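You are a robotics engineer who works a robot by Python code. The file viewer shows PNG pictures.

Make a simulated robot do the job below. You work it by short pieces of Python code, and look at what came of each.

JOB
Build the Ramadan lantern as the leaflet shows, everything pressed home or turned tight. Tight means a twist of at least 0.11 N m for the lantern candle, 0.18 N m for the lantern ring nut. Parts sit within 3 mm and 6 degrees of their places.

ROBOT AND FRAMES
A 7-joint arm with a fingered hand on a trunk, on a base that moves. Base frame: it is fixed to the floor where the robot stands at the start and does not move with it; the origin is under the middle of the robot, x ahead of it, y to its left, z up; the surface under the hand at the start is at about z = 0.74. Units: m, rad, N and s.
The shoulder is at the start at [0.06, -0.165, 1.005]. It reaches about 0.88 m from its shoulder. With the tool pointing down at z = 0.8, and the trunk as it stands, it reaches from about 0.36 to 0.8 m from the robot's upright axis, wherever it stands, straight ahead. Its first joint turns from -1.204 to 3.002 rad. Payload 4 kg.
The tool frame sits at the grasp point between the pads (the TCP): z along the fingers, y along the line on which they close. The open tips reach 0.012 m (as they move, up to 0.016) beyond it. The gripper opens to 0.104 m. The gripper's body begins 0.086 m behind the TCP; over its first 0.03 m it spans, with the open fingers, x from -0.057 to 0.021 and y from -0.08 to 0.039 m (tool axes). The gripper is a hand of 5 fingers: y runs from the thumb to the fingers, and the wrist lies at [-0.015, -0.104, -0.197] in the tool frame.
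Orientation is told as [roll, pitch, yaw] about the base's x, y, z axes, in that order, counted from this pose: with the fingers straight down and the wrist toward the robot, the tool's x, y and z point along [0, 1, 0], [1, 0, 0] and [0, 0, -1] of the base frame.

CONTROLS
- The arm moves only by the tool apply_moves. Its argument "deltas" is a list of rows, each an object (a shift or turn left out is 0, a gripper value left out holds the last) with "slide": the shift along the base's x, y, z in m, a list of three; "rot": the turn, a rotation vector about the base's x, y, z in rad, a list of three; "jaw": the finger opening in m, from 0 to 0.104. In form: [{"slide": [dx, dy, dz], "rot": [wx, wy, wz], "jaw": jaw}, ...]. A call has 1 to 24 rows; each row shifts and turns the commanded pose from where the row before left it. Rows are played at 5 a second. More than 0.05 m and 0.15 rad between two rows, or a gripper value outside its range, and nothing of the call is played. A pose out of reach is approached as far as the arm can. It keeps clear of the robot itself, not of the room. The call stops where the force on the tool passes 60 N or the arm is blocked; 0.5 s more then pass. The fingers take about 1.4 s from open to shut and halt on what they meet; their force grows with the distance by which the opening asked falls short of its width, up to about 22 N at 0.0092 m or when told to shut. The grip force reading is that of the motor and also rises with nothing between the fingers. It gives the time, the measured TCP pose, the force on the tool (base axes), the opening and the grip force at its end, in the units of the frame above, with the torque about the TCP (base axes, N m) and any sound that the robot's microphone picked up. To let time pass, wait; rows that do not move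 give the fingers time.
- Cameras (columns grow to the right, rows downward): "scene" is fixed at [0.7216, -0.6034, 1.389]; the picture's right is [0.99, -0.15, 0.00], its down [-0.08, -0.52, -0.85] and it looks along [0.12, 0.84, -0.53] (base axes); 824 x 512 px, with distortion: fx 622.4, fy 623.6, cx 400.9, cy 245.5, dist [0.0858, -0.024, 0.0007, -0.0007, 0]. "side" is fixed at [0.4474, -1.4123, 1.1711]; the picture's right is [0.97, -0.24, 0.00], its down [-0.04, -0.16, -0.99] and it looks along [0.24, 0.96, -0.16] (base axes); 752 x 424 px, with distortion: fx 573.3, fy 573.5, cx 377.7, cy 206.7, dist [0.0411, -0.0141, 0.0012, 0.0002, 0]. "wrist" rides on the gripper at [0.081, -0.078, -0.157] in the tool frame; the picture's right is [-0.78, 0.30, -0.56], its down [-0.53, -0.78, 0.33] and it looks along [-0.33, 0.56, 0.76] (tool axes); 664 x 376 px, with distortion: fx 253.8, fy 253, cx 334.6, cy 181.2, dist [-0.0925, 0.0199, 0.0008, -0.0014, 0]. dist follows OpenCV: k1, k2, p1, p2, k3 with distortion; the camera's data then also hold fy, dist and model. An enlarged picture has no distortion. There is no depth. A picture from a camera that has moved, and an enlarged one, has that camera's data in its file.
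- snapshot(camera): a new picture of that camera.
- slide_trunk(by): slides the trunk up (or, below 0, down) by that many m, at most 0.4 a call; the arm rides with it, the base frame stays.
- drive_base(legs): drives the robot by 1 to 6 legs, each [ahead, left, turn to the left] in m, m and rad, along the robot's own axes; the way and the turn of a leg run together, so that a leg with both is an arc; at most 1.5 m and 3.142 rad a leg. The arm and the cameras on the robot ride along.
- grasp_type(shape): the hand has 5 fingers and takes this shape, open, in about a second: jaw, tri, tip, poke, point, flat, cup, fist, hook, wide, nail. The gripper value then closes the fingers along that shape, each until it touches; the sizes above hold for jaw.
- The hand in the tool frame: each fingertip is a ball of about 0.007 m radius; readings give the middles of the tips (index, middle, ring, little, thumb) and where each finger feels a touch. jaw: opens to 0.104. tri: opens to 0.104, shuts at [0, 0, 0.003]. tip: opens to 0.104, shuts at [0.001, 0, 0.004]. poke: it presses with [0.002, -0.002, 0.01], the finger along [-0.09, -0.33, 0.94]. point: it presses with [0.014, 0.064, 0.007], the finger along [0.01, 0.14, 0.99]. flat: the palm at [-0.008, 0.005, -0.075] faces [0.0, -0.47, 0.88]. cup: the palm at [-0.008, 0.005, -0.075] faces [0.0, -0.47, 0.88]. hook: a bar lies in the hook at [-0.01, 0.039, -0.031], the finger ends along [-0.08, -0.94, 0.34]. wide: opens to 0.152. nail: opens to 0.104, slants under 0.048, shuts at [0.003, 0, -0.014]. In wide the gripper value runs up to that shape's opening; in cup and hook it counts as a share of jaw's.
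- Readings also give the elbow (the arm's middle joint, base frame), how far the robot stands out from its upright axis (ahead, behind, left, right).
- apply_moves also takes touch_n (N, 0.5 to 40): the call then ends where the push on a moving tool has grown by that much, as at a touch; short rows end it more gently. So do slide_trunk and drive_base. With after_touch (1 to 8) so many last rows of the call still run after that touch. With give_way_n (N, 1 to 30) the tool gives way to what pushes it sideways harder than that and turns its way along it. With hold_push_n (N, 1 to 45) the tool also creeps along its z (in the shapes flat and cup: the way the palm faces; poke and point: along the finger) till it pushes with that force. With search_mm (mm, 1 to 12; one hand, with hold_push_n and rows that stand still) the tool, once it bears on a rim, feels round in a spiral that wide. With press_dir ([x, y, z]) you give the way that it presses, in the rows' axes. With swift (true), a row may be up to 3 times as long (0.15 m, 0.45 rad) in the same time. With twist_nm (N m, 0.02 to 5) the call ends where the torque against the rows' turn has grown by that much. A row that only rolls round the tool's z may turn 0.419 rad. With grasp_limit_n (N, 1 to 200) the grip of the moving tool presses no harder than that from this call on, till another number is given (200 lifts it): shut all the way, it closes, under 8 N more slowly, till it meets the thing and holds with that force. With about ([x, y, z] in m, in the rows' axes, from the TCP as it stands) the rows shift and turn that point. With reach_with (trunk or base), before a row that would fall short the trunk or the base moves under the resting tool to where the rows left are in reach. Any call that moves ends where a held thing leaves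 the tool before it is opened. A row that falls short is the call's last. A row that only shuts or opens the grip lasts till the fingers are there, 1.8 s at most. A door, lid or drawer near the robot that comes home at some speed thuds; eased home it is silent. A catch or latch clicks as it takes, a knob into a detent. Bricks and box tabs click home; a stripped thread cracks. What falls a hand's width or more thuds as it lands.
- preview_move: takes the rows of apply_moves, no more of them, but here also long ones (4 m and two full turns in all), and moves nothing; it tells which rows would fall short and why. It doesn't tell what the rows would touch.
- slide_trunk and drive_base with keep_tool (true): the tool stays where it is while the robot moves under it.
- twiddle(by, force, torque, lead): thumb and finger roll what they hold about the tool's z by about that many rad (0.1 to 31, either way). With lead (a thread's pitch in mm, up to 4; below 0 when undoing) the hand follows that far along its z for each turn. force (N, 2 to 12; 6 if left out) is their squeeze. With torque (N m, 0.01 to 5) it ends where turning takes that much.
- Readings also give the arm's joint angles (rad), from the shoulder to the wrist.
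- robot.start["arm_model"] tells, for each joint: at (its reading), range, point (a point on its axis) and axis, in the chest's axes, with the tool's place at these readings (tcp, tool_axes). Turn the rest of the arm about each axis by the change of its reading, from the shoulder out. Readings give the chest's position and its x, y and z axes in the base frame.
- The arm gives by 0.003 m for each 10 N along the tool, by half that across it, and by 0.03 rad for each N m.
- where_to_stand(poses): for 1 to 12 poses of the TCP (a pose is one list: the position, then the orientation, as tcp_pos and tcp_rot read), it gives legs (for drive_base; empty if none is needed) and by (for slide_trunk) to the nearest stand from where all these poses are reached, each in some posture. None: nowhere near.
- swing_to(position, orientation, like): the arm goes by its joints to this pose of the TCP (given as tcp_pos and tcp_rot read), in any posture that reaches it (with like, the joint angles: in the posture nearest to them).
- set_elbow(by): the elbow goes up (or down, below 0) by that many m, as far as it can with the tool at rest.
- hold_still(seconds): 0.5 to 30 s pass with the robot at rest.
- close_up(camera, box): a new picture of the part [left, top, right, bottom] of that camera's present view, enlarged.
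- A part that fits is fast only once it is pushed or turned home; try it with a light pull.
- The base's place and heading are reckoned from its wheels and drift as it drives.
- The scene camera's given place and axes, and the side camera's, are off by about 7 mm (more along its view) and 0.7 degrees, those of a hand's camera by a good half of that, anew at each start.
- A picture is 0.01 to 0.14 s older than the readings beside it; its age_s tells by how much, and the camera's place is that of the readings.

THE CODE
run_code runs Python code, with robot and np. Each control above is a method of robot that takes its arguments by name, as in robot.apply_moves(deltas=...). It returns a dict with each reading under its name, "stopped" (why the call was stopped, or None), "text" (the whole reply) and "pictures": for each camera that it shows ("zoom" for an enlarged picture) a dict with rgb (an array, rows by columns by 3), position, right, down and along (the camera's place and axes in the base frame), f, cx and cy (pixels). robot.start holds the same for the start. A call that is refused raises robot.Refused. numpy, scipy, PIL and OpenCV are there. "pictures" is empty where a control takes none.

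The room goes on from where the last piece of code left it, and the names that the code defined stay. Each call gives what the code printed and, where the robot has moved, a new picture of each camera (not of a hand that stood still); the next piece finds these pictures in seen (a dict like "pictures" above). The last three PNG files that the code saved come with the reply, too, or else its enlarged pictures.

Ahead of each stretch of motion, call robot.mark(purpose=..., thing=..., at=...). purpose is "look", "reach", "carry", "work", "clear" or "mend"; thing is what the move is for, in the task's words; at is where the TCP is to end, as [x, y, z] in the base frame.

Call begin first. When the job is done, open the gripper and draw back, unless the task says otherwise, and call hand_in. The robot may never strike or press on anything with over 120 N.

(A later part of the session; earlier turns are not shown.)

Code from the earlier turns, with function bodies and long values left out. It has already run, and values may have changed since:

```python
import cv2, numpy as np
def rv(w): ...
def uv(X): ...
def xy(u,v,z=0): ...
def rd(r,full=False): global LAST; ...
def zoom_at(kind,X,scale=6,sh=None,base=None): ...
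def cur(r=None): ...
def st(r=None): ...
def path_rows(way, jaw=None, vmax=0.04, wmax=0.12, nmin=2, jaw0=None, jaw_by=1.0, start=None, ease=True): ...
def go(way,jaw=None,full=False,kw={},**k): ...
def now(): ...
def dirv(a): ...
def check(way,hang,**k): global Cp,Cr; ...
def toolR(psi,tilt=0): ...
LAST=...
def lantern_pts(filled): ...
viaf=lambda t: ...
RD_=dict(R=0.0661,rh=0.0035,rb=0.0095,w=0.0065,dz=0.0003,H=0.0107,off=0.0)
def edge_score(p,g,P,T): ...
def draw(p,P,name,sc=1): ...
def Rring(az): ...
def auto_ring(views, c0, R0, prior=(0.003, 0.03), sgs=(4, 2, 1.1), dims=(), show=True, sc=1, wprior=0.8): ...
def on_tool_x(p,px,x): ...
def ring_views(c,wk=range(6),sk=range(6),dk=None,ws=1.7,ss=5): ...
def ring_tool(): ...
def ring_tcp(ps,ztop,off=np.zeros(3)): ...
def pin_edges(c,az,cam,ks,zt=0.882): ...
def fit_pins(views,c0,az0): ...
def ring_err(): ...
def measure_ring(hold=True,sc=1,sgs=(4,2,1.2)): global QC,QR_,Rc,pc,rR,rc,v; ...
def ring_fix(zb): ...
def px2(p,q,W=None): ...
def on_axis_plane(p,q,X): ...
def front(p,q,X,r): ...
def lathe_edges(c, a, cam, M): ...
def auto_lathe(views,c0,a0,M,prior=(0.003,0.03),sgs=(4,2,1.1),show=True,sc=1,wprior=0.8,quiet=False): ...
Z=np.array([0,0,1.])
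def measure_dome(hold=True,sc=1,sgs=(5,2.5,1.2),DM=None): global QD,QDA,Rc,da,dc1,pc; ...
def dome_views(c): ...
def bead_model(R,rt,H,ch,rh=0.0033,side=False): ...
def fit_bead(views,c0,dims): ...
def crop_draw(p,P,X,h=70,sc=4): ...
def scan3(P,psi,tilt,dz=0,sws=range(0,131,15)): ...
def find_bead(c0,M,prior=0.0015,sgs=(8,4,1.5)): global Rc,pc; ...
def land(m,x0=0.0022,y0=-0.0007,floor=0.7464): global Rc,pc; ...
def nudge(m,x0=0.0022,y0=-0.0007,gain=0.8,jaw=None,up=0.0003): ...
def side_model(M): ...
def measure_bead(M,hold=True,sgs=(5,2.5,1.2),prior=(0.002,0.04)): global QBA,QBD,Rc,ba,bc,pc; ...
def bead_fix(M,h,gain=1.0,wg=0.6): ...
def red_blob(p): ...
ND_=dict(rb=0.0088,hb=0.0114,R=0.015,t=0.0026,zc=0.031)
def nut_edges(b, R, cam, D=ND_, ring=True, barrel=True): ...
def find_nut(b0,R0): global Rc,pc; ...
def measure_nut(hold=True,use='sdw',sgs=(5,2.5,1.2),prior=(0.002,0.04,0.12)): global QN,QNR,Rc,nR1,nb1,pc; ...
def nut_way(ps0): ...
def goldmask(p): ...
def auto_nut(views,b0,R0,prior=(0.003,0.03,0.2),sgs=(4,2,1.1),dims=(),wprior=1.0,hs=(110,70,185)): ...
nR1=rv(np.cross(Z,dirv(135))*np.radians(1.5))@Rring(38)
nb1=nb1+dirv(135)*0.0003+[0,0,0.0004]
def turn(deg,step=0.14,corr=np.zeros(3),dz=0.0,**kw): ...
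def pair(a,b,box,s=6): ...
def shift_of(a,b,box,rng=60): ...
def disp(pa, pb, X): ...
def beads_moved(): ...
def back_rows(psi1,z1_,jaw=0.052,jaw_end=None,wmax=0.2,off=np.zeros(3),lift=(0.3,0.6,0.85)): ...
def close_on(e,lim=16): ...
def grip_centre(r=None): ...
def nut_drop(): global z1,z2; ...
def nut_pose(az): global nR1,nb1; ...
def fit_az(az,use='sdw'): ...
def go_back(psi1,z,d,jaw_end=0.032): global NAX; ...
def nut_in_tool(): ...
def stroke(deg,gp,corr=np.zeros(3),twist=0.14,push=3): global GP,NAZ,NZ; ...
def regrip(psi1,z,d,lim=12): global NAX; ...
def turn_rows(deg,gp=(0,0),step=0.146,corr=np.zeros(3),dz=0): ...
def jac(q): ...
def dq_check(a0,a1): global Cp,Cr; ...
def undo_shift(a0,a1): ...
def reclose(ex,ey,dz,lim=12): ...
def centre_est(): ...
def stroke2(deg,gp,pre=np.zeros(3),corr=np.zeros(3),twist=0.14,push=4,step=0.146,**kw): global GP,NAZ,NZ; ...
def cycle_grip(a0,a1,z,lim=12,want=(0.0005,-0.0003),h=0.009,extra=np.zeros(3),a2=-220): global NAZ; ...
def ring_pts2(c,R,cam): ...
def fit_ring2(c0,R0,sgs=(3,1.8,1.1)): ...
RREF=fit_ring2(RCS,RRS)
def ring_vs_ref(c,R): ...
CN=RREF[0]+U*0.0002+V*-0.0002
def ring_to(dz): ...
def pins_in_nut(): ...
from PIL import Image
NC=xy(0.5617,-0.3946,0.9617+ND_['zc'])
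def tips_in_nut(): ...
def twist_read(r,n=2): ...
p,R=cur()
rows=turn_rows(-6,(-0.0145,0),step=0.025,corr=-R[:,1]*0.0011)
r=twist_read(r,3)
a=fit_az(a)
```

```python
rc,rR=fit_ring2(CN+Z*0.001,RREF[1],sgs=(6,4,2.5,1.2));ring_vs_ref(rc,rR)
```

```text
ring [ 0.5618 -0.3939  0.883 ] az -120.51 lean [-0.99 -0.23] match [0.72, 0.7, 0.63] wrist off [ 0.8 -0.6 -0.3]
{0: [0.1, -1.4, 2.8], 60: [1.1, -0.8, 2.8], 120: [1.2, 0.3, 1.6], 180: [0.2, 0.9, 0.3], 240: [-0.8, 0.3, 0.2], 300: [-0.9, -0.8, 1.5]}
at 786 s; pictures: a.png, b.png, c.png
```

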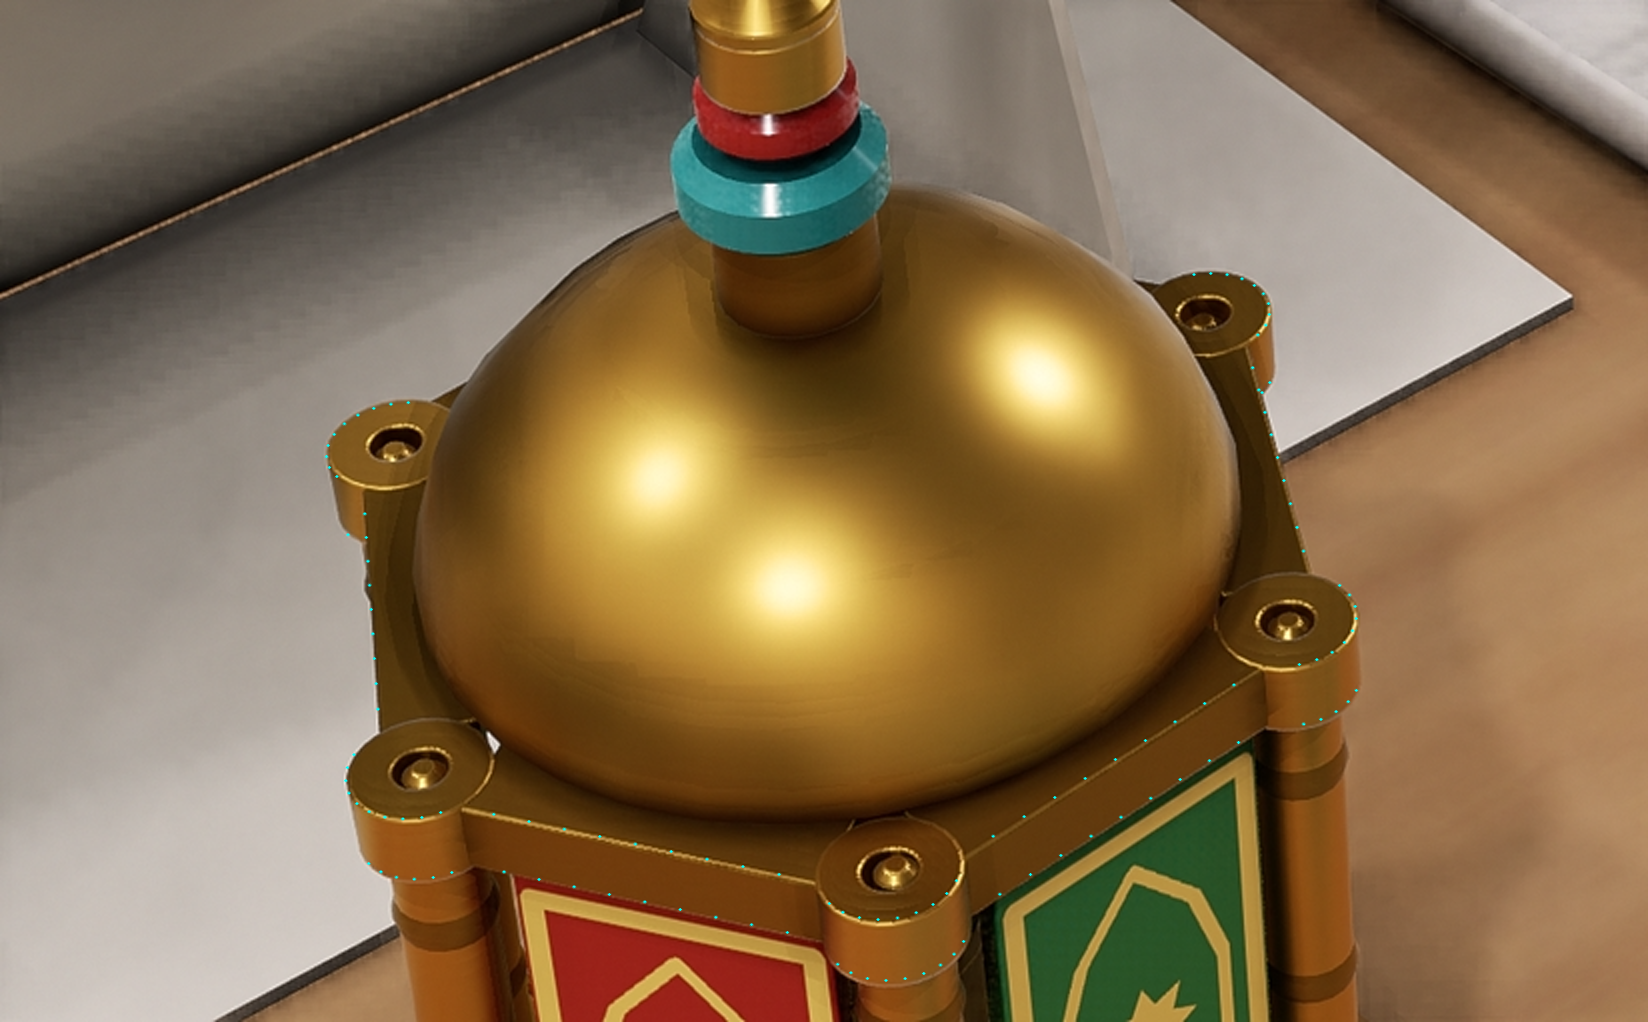

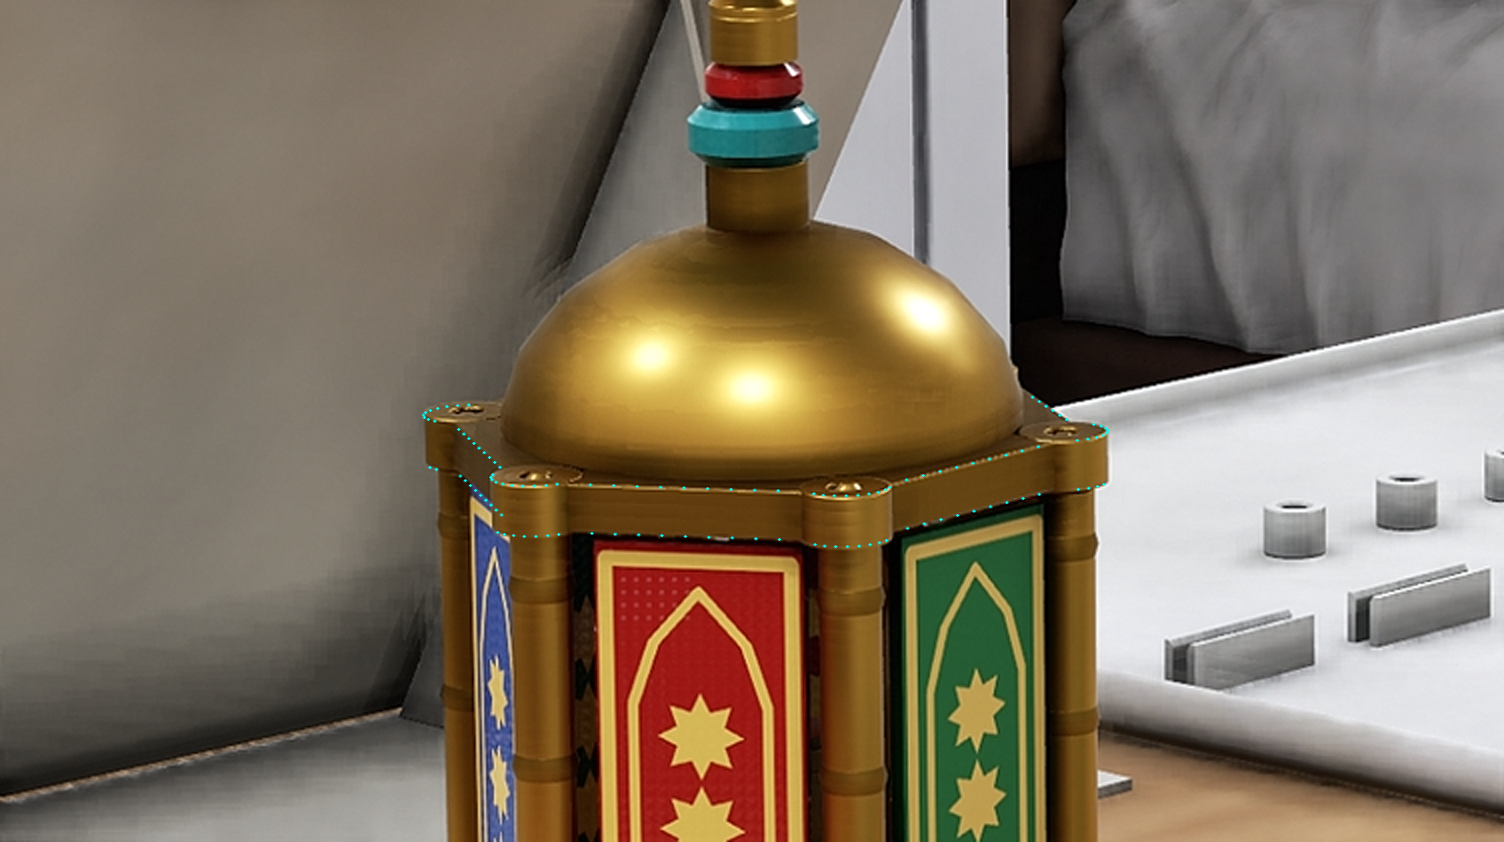

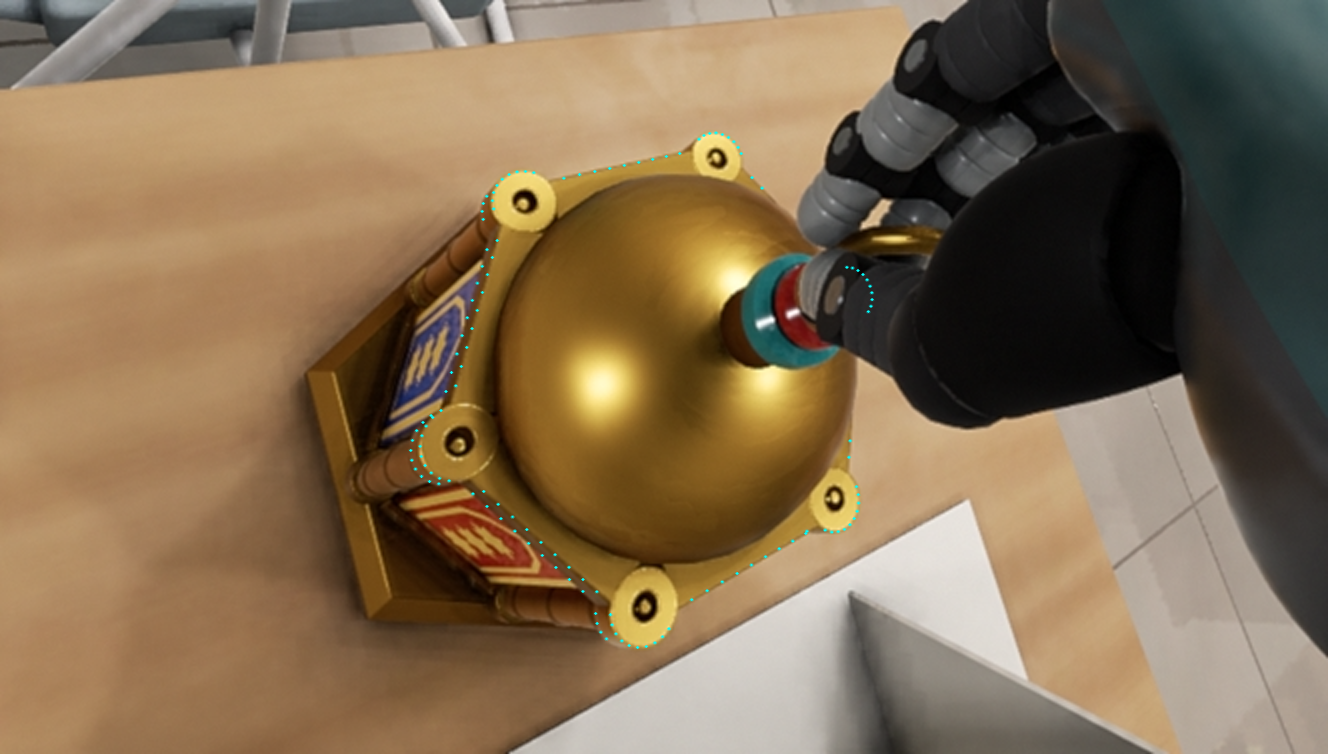

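```python
p,R=cur()
rows=turn_rows(-8,(-0.015,0.001),step=0.03,corr=-R[:,1]*0.0007)
for x in rows: x['jaw']=0.0
r=rd(robot.apply_moves(deltas=rows+[{},{}],grasp_limit_n=19,twist_nm=0.12),True);st()
r=twist_read(r,3)
zw=zoom_at('wrist',NC,4);Image.fromarray(zw['rgb']).save('w.png')
zb=zoom_at('scene',NC-Z*0.01,6);Image.fromarray(zb['rgb']).save('c.png')
```

```text
time: 787.3
tcp_pos: [0.701, -0.0138, 0.9929]
tcp_rot: [-0.002, -0.051, -1.891]
contact_force: [0.8, -0.8, 1.2]
mean force: [0.83, -1.38, 0.82]
torque: [0.01, 0.01, -0.01]
finger_gap: 0.0001
finger_force: 8.6
shape: jaw
fingertips: [[0.0056, 0.0058, 0.0039], [-0.0114, 0.0023, 0.0033], [-0.0274, 0.0092, 0.0005], [-0.0434, 0.0054, -0.0122], [0.0028, -0.0029, 0.0014]]
touch: [-, -, [-0.0322, 0.0049, -0.0008], -, -]
joint angles: [0.806, 1.805, -1.431, 1.538, 0.949, -1.025, 1.871]
elbow: [0.497, 0.2483, 1.3638]
joints allow a turn about the tool's z of: [1.745, -0.873]
trunk travel left (down, up): [-0.817, 0.093]
robot x, y, heading: [0.5623, 0.7448, -0.174]
stands out: [0.316, 0.24, 0.24, 0.767]
chest position: [0.564, 0.7391, 1.3208]
chest axes: [[0.9851, -0.1721, -0.0008], [0.1721, 0.9851, 0.005], [0.0, -0.005, 1.0]]
   psi -142.5 sw 56 q [ 0.806  1.805 -1.431  1.538  0.949 -1.025  1.871] elbow [ 0.5506 -0.074   1.3638] chest z 1.3208 leaflet hand 0.121
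Tz [-0.01  0.03  0.03 -0.01] mean 0.010 about the nut 0.001 F tool [ 1.2  0.5 -0.7]
t 788.8 uvz [ 0.5718 -0.4052  0.9929] rpy [-0.002, -0.051, -1.891] F [1.7, -0.7, 0.8] T [0.05, 0.03, -0.01] gap 0.0001 8.6 stop: None
[[0.0056, 0.0058, 0.0039], [-0.0114, 0.0023, 0.0033], [-0.0267, 0.0078, 0.0006], [-0.0434, 0.0054, -0.0122], [0.0028, -0.0029, 0.0014]] [None, None, [-0.0322, 0.0032, 0.0003], None, None]
at 789 s; pictures: scene, wrist, side, w.png, c.png
```

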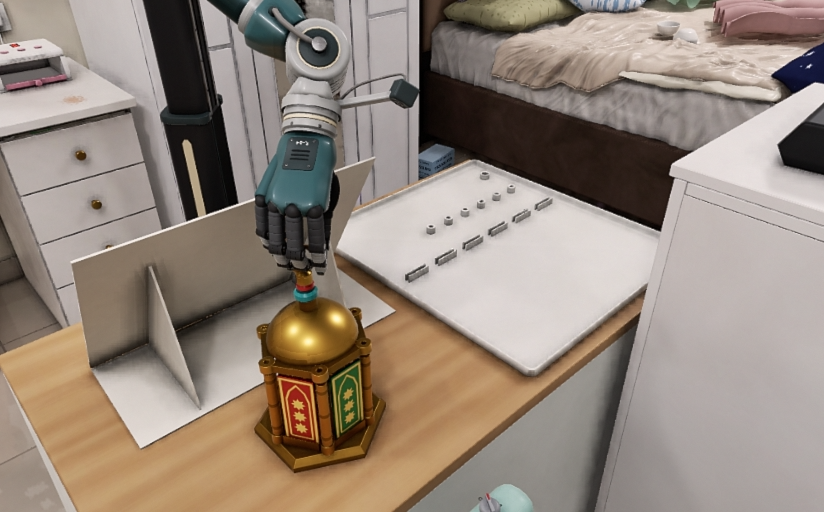

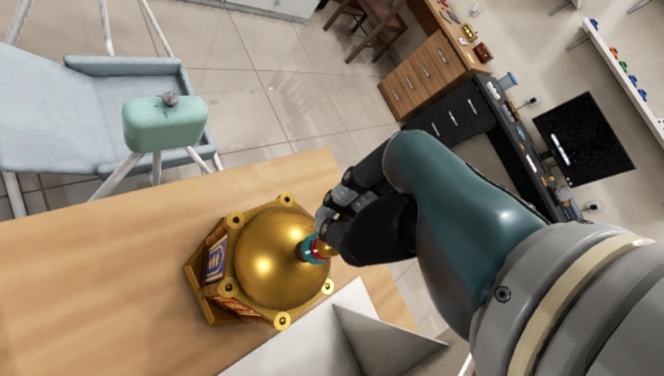

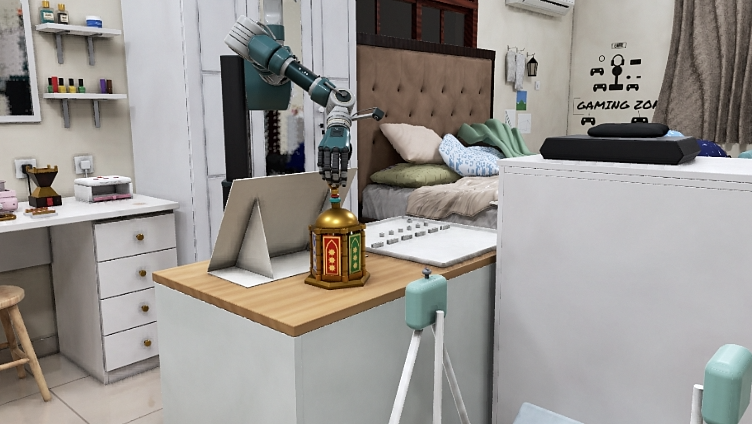

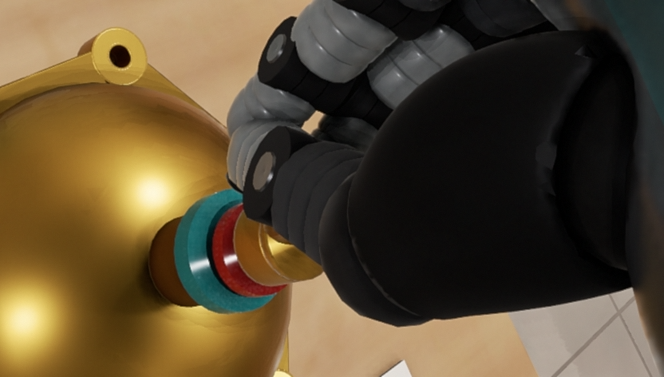

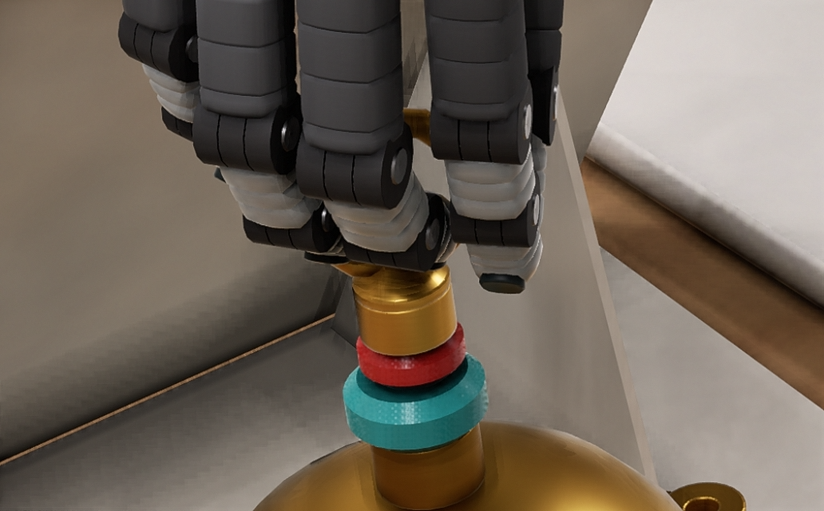

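```python
d=dirv(120);W=rv(np.cross(Z,d)*np.radians(3.5));piv=RREF[0]+d*0.062-Z*RD_['H']
c0=piv+W@(RREF[0]-piv);R0=W@RREF[1]
rc,rR=fit_ring2(c0,R0,sgs=(6,4,2.5,1.2));ring_vs_ref(rc,rR)
```

```text
ring [ 0.5619 -0.393   0.8852] az -119.83 lean [0.06 3.35] match [0.75, 0.73, 0.61] wrist off [ 0.3 -0.  -0.3]
{0: [0.1, -0.3, 3.8], 60: [0.3, -0.2, 0.8], 120: [0.3, 0.1, 0.8], 180: [0.1, 0.3, 3.7], 240: [-0.2, 0.3, 6.7], 300: [-0.2, -0.0, 6.7]}
at 789 s; pictures: a.png, b.png, c.png
```

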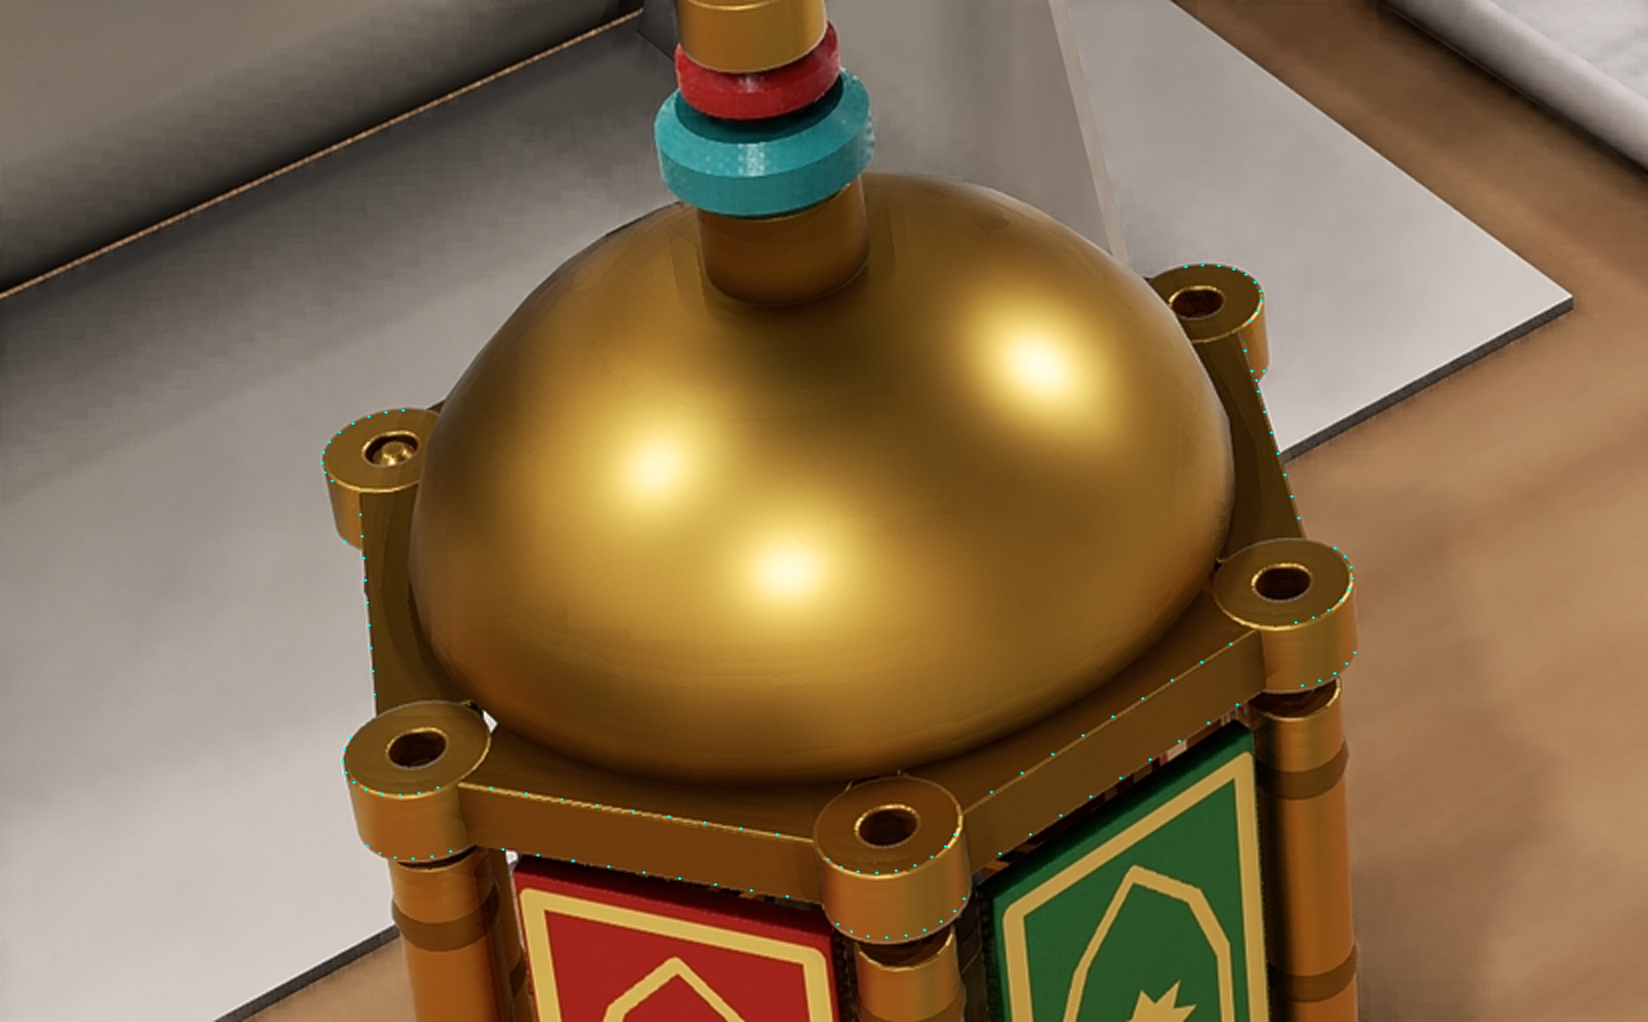

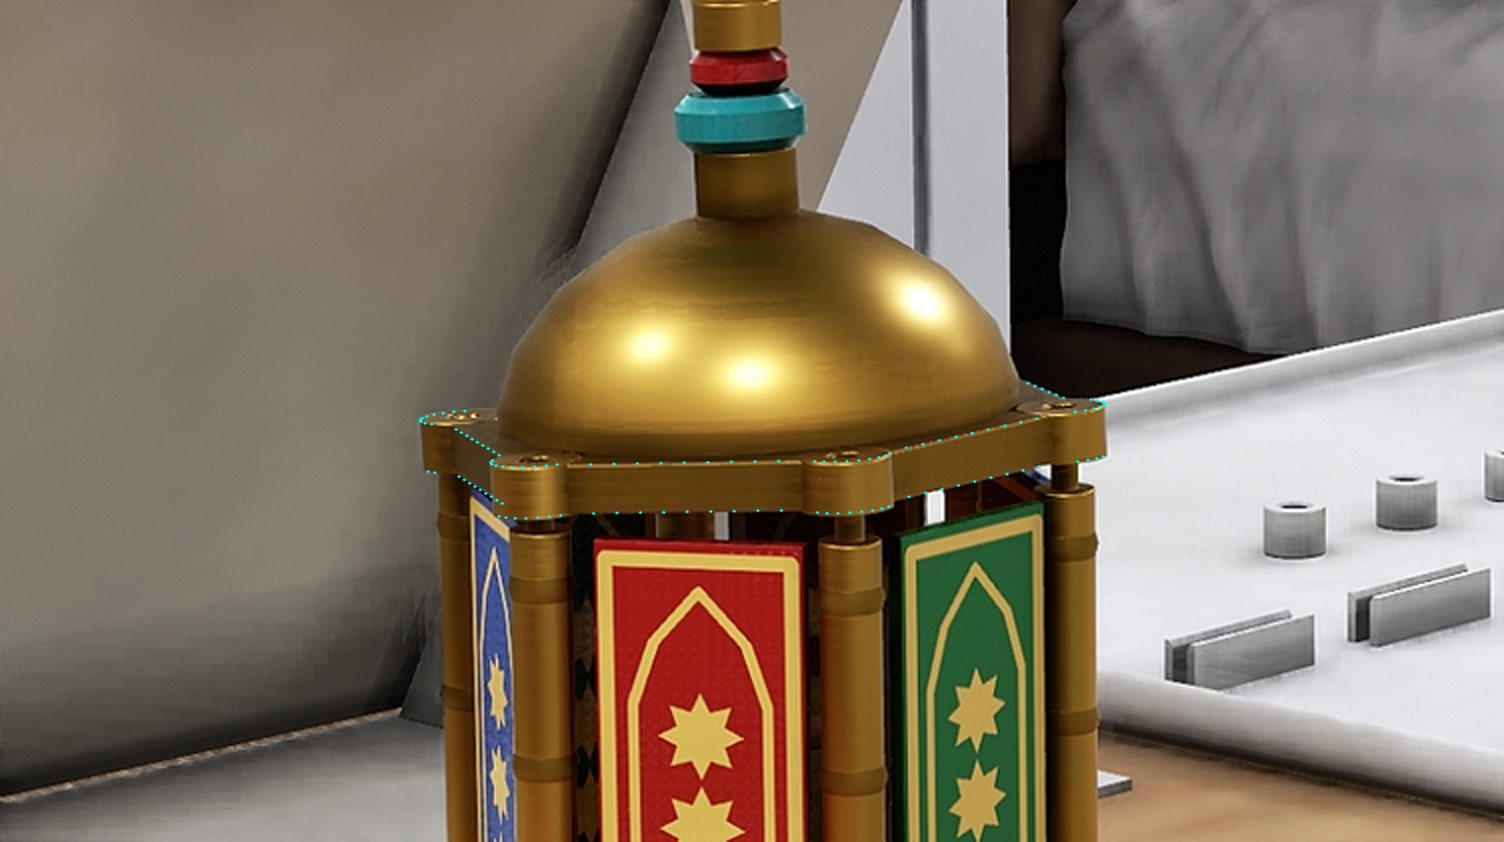

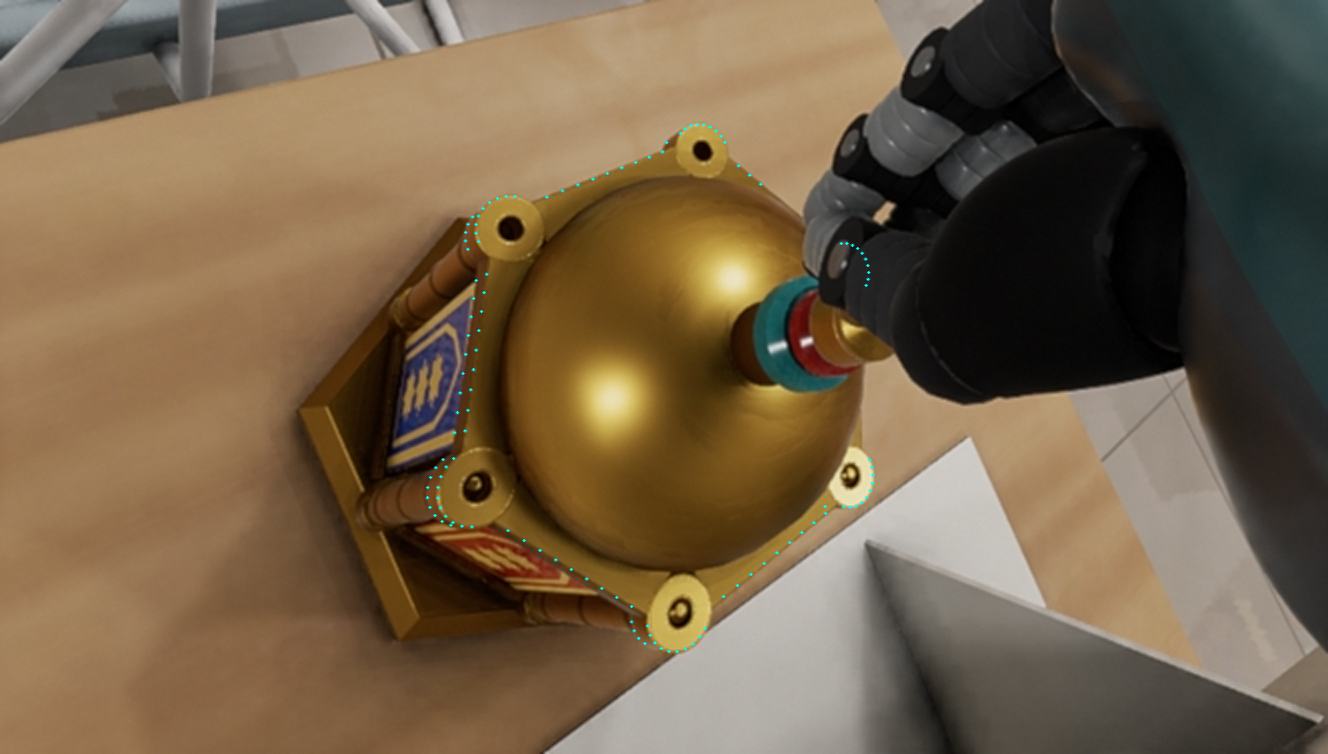

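```python
p,R=cur()
Xn=rc+rR[:,2]*(0.9917-0.8815)
Xr=RREF[0]+RREF[1]@(rR.T@(Xn-rc))+Z*0.0014
d=Xr-Xn;print(uv(d)*1e3,'in tool',R.T@d*1e3)
d=d+R[:,0]*0.0015+R[:,1]*0.0005
d2=R[:,0]*0.004+Z*0.001
robot.mark(purpose='mend',thing='lantern top ring',at=(p+d+d2).tolist())
rows=[{'slide':(d*a).tolist()} for a in(0.12,0.22,0.22,0.22,0.22)]+[{'slide':(d2*a).tolist(),'jaw':j} for a,j in((0.4,0.006),(0.4,0.014),(0.2,0.026),(0,0.04))]
r=rd(robot.apply_moves(deltas=rows),True);st()
rc,rR=fit_ring2(CN+Z*0.001,RREF[1],sgs=(6,4,2.5,1.2));ring_vs_ref(rc,rR)
```

```text
[-0.0137 -6.225  -2.1581] in tool [4.938  3.6815 2.339 ]
time: 791.5
tcp_pos: [0.7097, -0.02, 0.9936]
tcp_rot: [-0.002, -0.051, -1.891]
contact_force: [0.8, -0.6, -0.7]
torque: [0.0, 0.0, 0.02]
finger_gap: 0.0381
finger_force: 0.0
shape: jaw
fingertips: [[0.0064, 0.0274, 0.0051], [-0.0106, 0.0277, 0.0045], [-0.0273, 0.0271, 0.0003], [-0.0426, 0.0297, -0.0123], [0.0, -0.028, 0.0028]]
joint angles: [0.81, 1.777, -1.414, 1.499, 0.956, -1.033, 1.848]
elbow: [0.5017, 0.2447, 1.3577]
joints allow a turn about the tool's z of: [1.571, -0.873]
trunk travel left (down, up): [-0.817, 0.093]
robot x, y, heading: [0.5623, 0.7448, -0.174]
stands out: [0.325, 0.24, 0.24, 0.789]
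chest position: [0.5638, 0.7393, 1.3208]
chest axes: [[0.9851, -0.1722, -0.0006], [0.1722, 0.985, 0.0048], [-0.0002, -0.0048, 1.0]]
   psi -142.5 sw 58 q [ 0.81   1.777 -1.414  1.499  0.956 -1.033  1.848] elbow [ 0.5525 -0.0796  1.3577] chest z 1.3208 leaflet hand 0.129
ring [ 0.5618 -0.3935  0.8829] az -119.85 lean [0.14 0.26] match [0.74, 0.72, 0.61] wrist off [0.2 0.2 0.2]
{0: [-0.1, -0.3, 1.4], 60: [0.3, -0.1, 1.6], 120: [0.3, 0.3, 1.6], 180: [-0.1, 0.5, 1.5], 240: [-0.4, 0.3, 1.3], 300: [-0.4, -0.1, 1.3]}
at 792 s; pictures: scene, wrist, side, a.png, b.png, c.png
```

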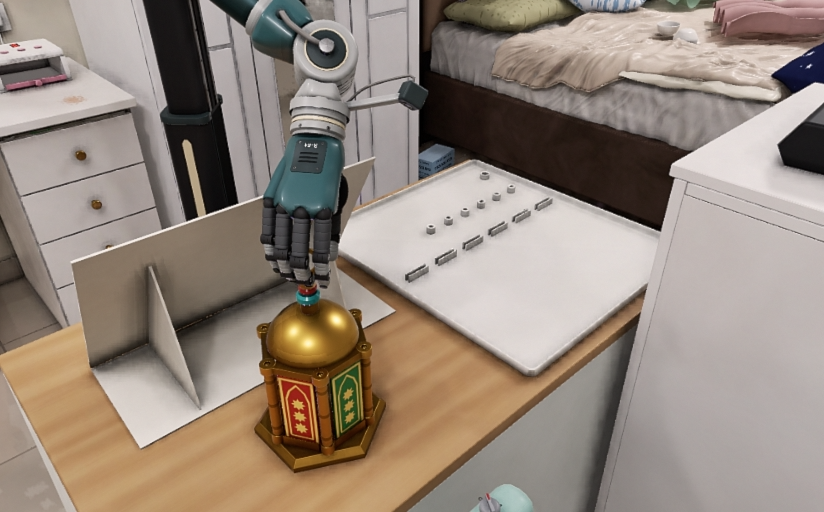

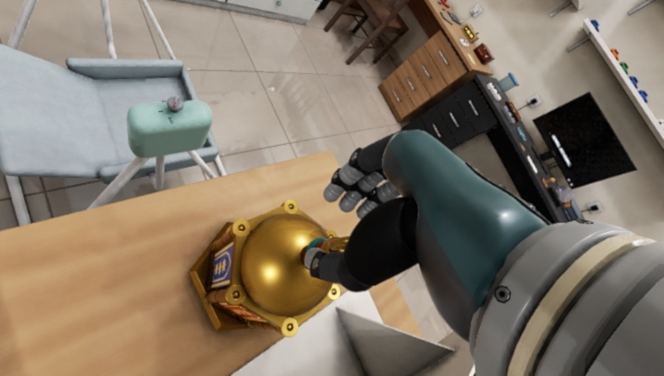

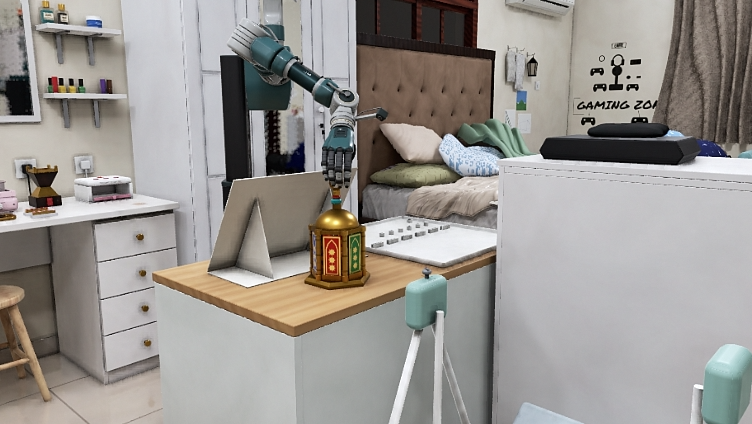

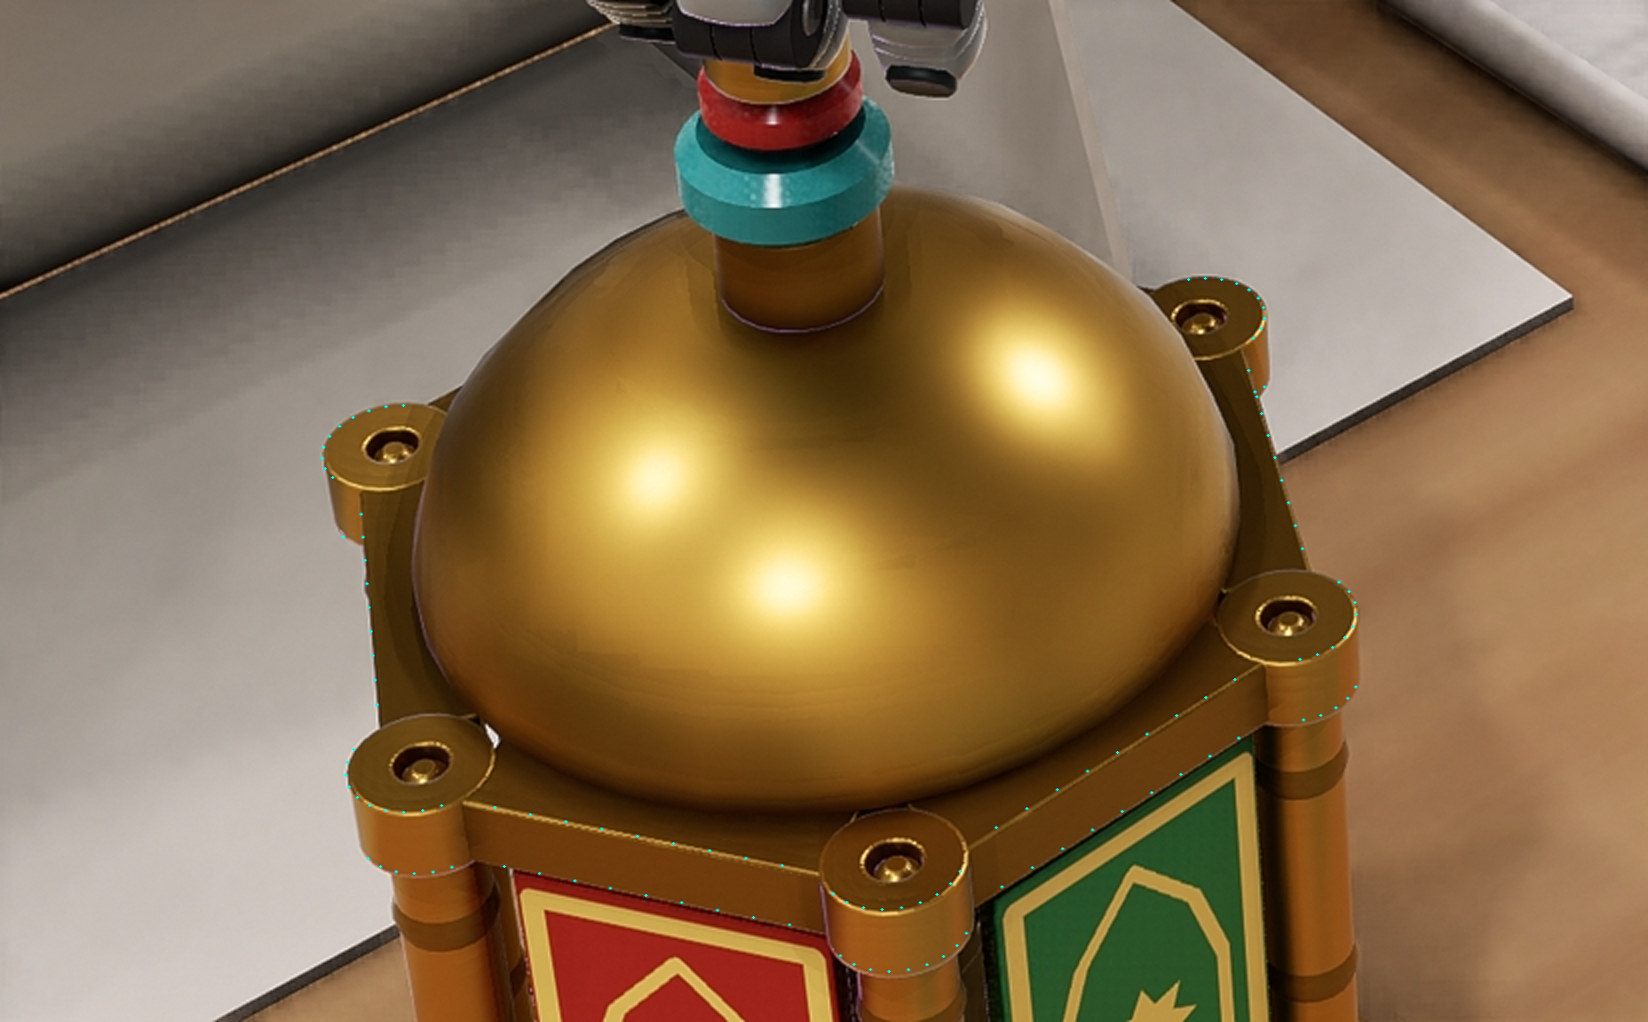

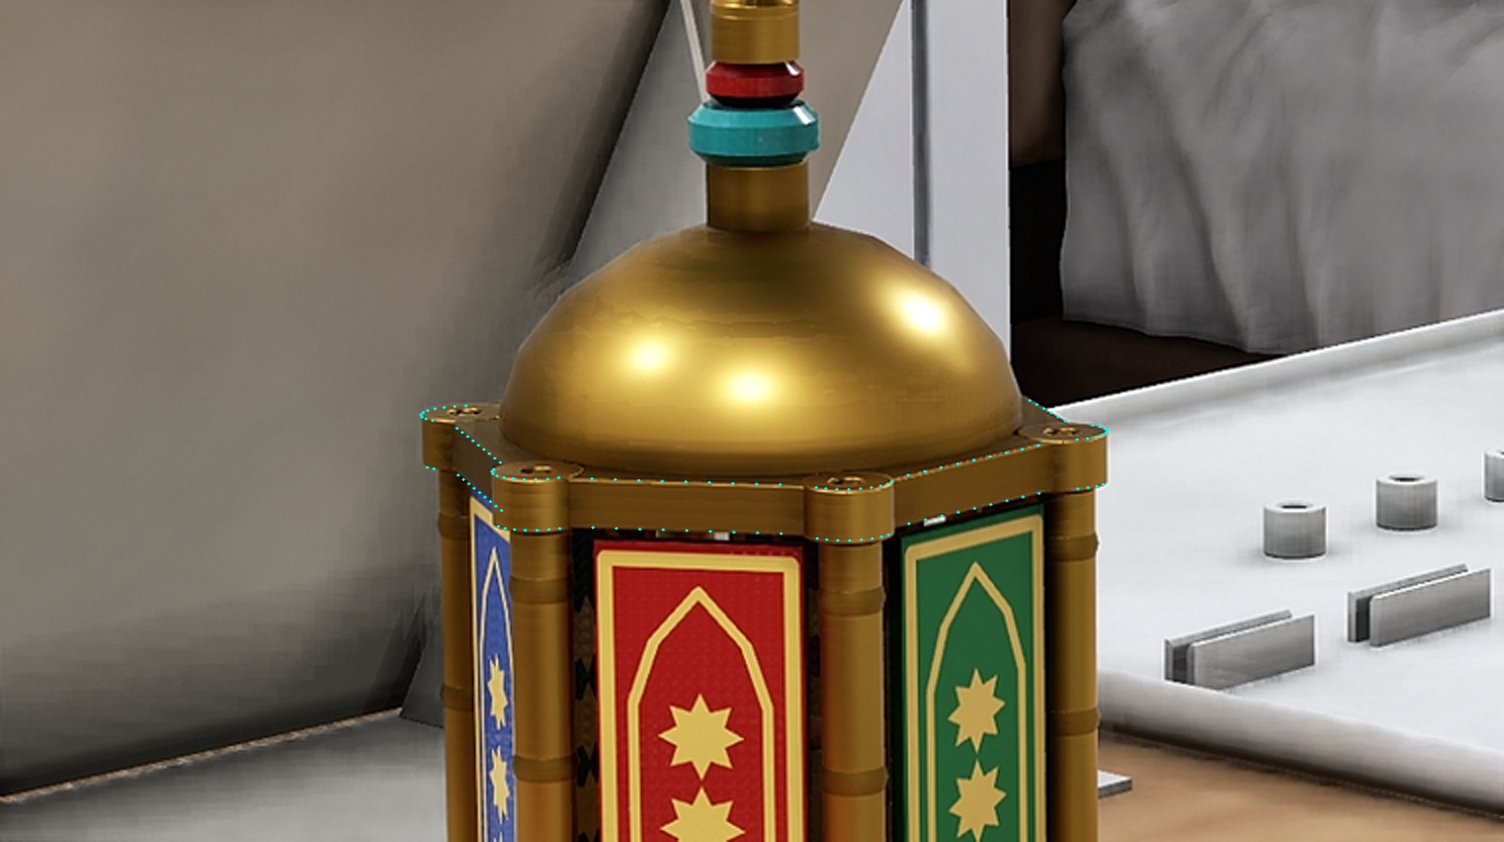

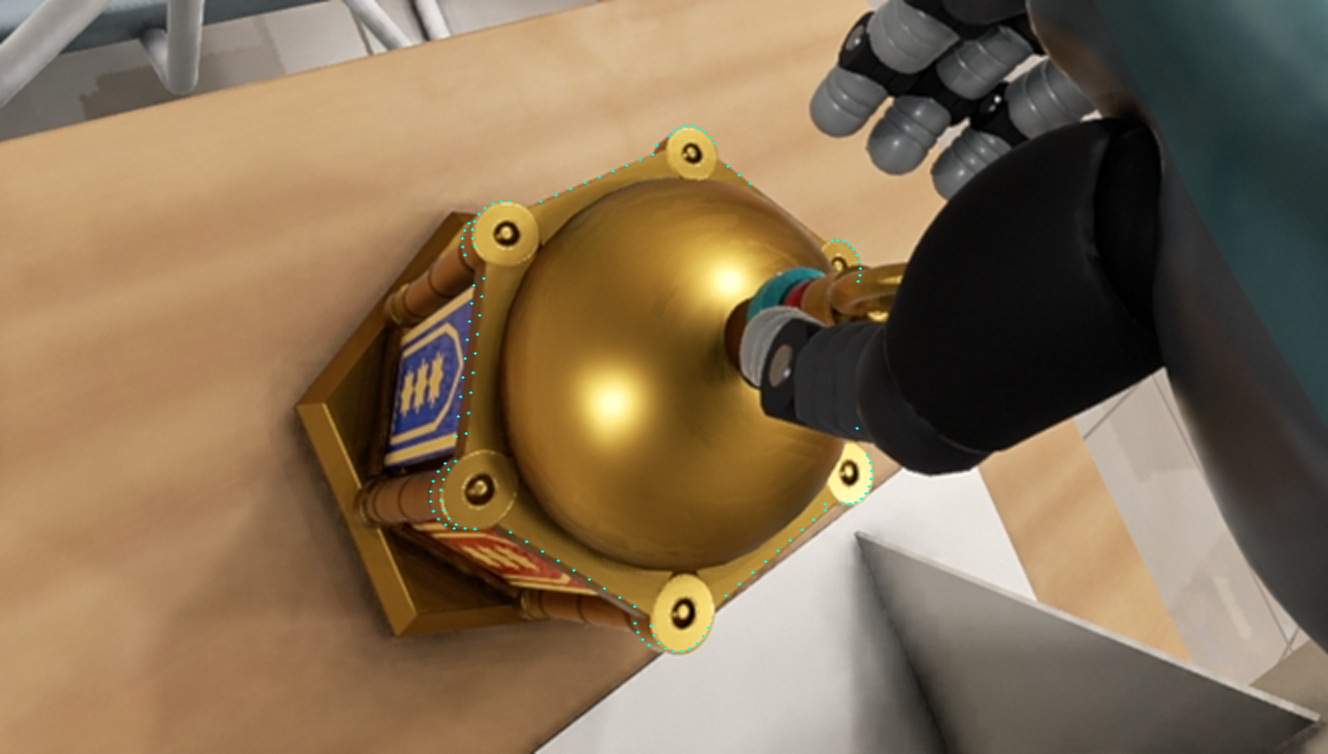

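```python
ROLL=8
NT=xy(0.5617,-0.3941,1.0118);PP=np.array([0.014,0.064,0.007])
p,R=cur();ps=-145.0;Rt=toolR(ps);print('down in tool',Rt.T@-Z)
pt=NT+Z*0.016-Rt@PP;print(uv(pt))
way=[(p+Z*0.030,-142.5),(p+Z*0.047+(pt-p)*np.array([0.3,0.3,0]),-143),(pt,ps)]
cl,Q=check(way,0,vmax=0.02)
rows,poses=path_rows(way,jaw=0.07,vmax=0.02)
# clearance of the fingertips to the nut's ring along the way
th=np.linspace(0,2*np.pi,40);TUBE=NC+np.outer(np.cos(th),dirv(-33))*0.016+np.outer(np.sin(th),Z)*0.016
f0=np.array(LAST['fingertips'])
for (pp,RR),x in zip(poses,rows):
    f=f0.copy();f[:,1]+=np.sign(f[:,1])*(x['jaw']-0.038)/2
    P=pp+f@RR.T;print(uv(pp).round(3),round(x['jaw'],3),(np.linalg.norm(P[:,None]-TUBE[None],axis=2).min(1)*1e3-10).round(0))
```

```text
down in tool [0.     0.1392 0.9903]
[ 0.6048 -0.3468  1.0436]
rows 7 min clear 0.077 at row 6 min margin 0.60 err 0.0000 max dq 0.08 end sw 62 [ 0.88  1.96 -1.36  1.73  1.2  -1.14  1.76]
[ 0.576 -0.415  1.004] 0.041 [30. 25. 18. 22. 15.]
[ 0.576 -0.415  1.023] 0.047 [35. 28. 25. 35. 25.]
[ 0.581 -0.404  1.037] 0.052 [30. 25. 26. 41. 42.]
[ 0.588 -0.386  1.042] 0.058 [21. 18. 25. 43. 61.]
[ 0.596 -0.368  1.043] 0.064 [16. 18. 29. 48. 80.]
[ 0.602 -0.353  1.044] 0.068 [19. 25. 37. 54. 96.]
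[ 0.605 -0.347  1.044] 0.07 [ 22.  29.  41.  58. 103.]
at 792 s; pictures: none, as the robot has not moved
```

```python
robot.mark(purpose='reach',thing='lantern top ring',at=pt.tolist())
r=go(way,jaw=0.07,vmax=0.02)
r=rd(robot.grasp_type(shape='point'),True)
NZ=0.9617
a=fit_az(-33);print('nut az',a)
c=centre_est()
p,R=now()
tip=p+R@np.array(r['fingertips'][0]);top=nb1+nR1[:,2]*(ND_['zc']+ND_['R']+ND_['t'])
print('index ball - nut top (uv mm)',(uv(tip-top-WOFF)*1e3).round(1),(uv(p+R@PP-top-WOFF)*1e3).round(1))
zb=zoom_at('scene',NT,6);Image.fromarray(zb['rgb']).save('c.png')
za=zoom_at('side',NT,6);Image.fromarray(za['rgb']).save('s.png')
```

```text
t 793.4 uvz [ 0.6024 -0.3442  1.0426] rpy [0.002, 0.141, -1.945] F [-0.4, -0.2, 0.2] T [-0.01, 0.0, -0.01] gap 0.0703 0.0 stop: None
   psi -145.6 sw 63 q [ 0.918  1.97  -1.393  1.738  1.19  -1.147  1.768] elbow [ 0.5267 -0.027   1.3928] chest z 1.3215 leaflet hand 0.139
   miss mm [-2.4  2.6 -1. ]
time: 795.0
tcp_pos: [0.6919, 0.0538, 1.0421]
tcp_rot: [0.002, 0.141, -1.945]
contact_force: [0.6, -0.6, 0.3]
torque: [-0.02, -0.02, 0.01]
finger_gap: 0.0
finger_force: 0.1
shape: point
fingertips: [[0.0142, 0.0651, -0.0015], [-0.01, -0.0074, -0.052], [-0.0247, -0.0086, -0.0589], [-0.0355, -0.0105, -0.0623], [0.0193, 0.033, -0.0273]]
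joint angles: [0.918, 1.969, -1.393, 1.738, 1.19, -1.148, 1.766]
elbow: [0.4533, 0.2719, 1.3935]
trunk travel left (down, up): [-0.817, 0.093]
robot x, y, heading: [0.5623, 0.7448, -0.174]
stands out: [0.291, 0.24, 0.24, 0.736]
chest position: [0.5633, 0.7404, 1.3215]
chest axes: [[0.9851, -0.1722, -0.0003], [0.1722, 0.9851, 0.0046], [-0.0005, -0.0045, 1.0]]
nut underside [ 0.5616 -0.3941  0.9617] az -27.3 lean uv [-0.  -0.1] match [0.7, 0.7, 0.58] wrist off [ 1.2 -0.4 -0.8]
   in tool [0.0159 0.0716 0.0716] axis [ 0.0003 -0.138  -0.9904] yaw -28.1 | underside - rod tip mm [-0.6 -0.4 -6.8]
nut az -27.33326504853502
nut axis in tool mm [17.1 69.7 63.5]
index ball - nut top (uv mm) [-5.2 -0.3 24. ] [-3.4  1.1 15.8]
at 795 s; pictures: scene, wrist, side, a.png, c.png, s.png
```

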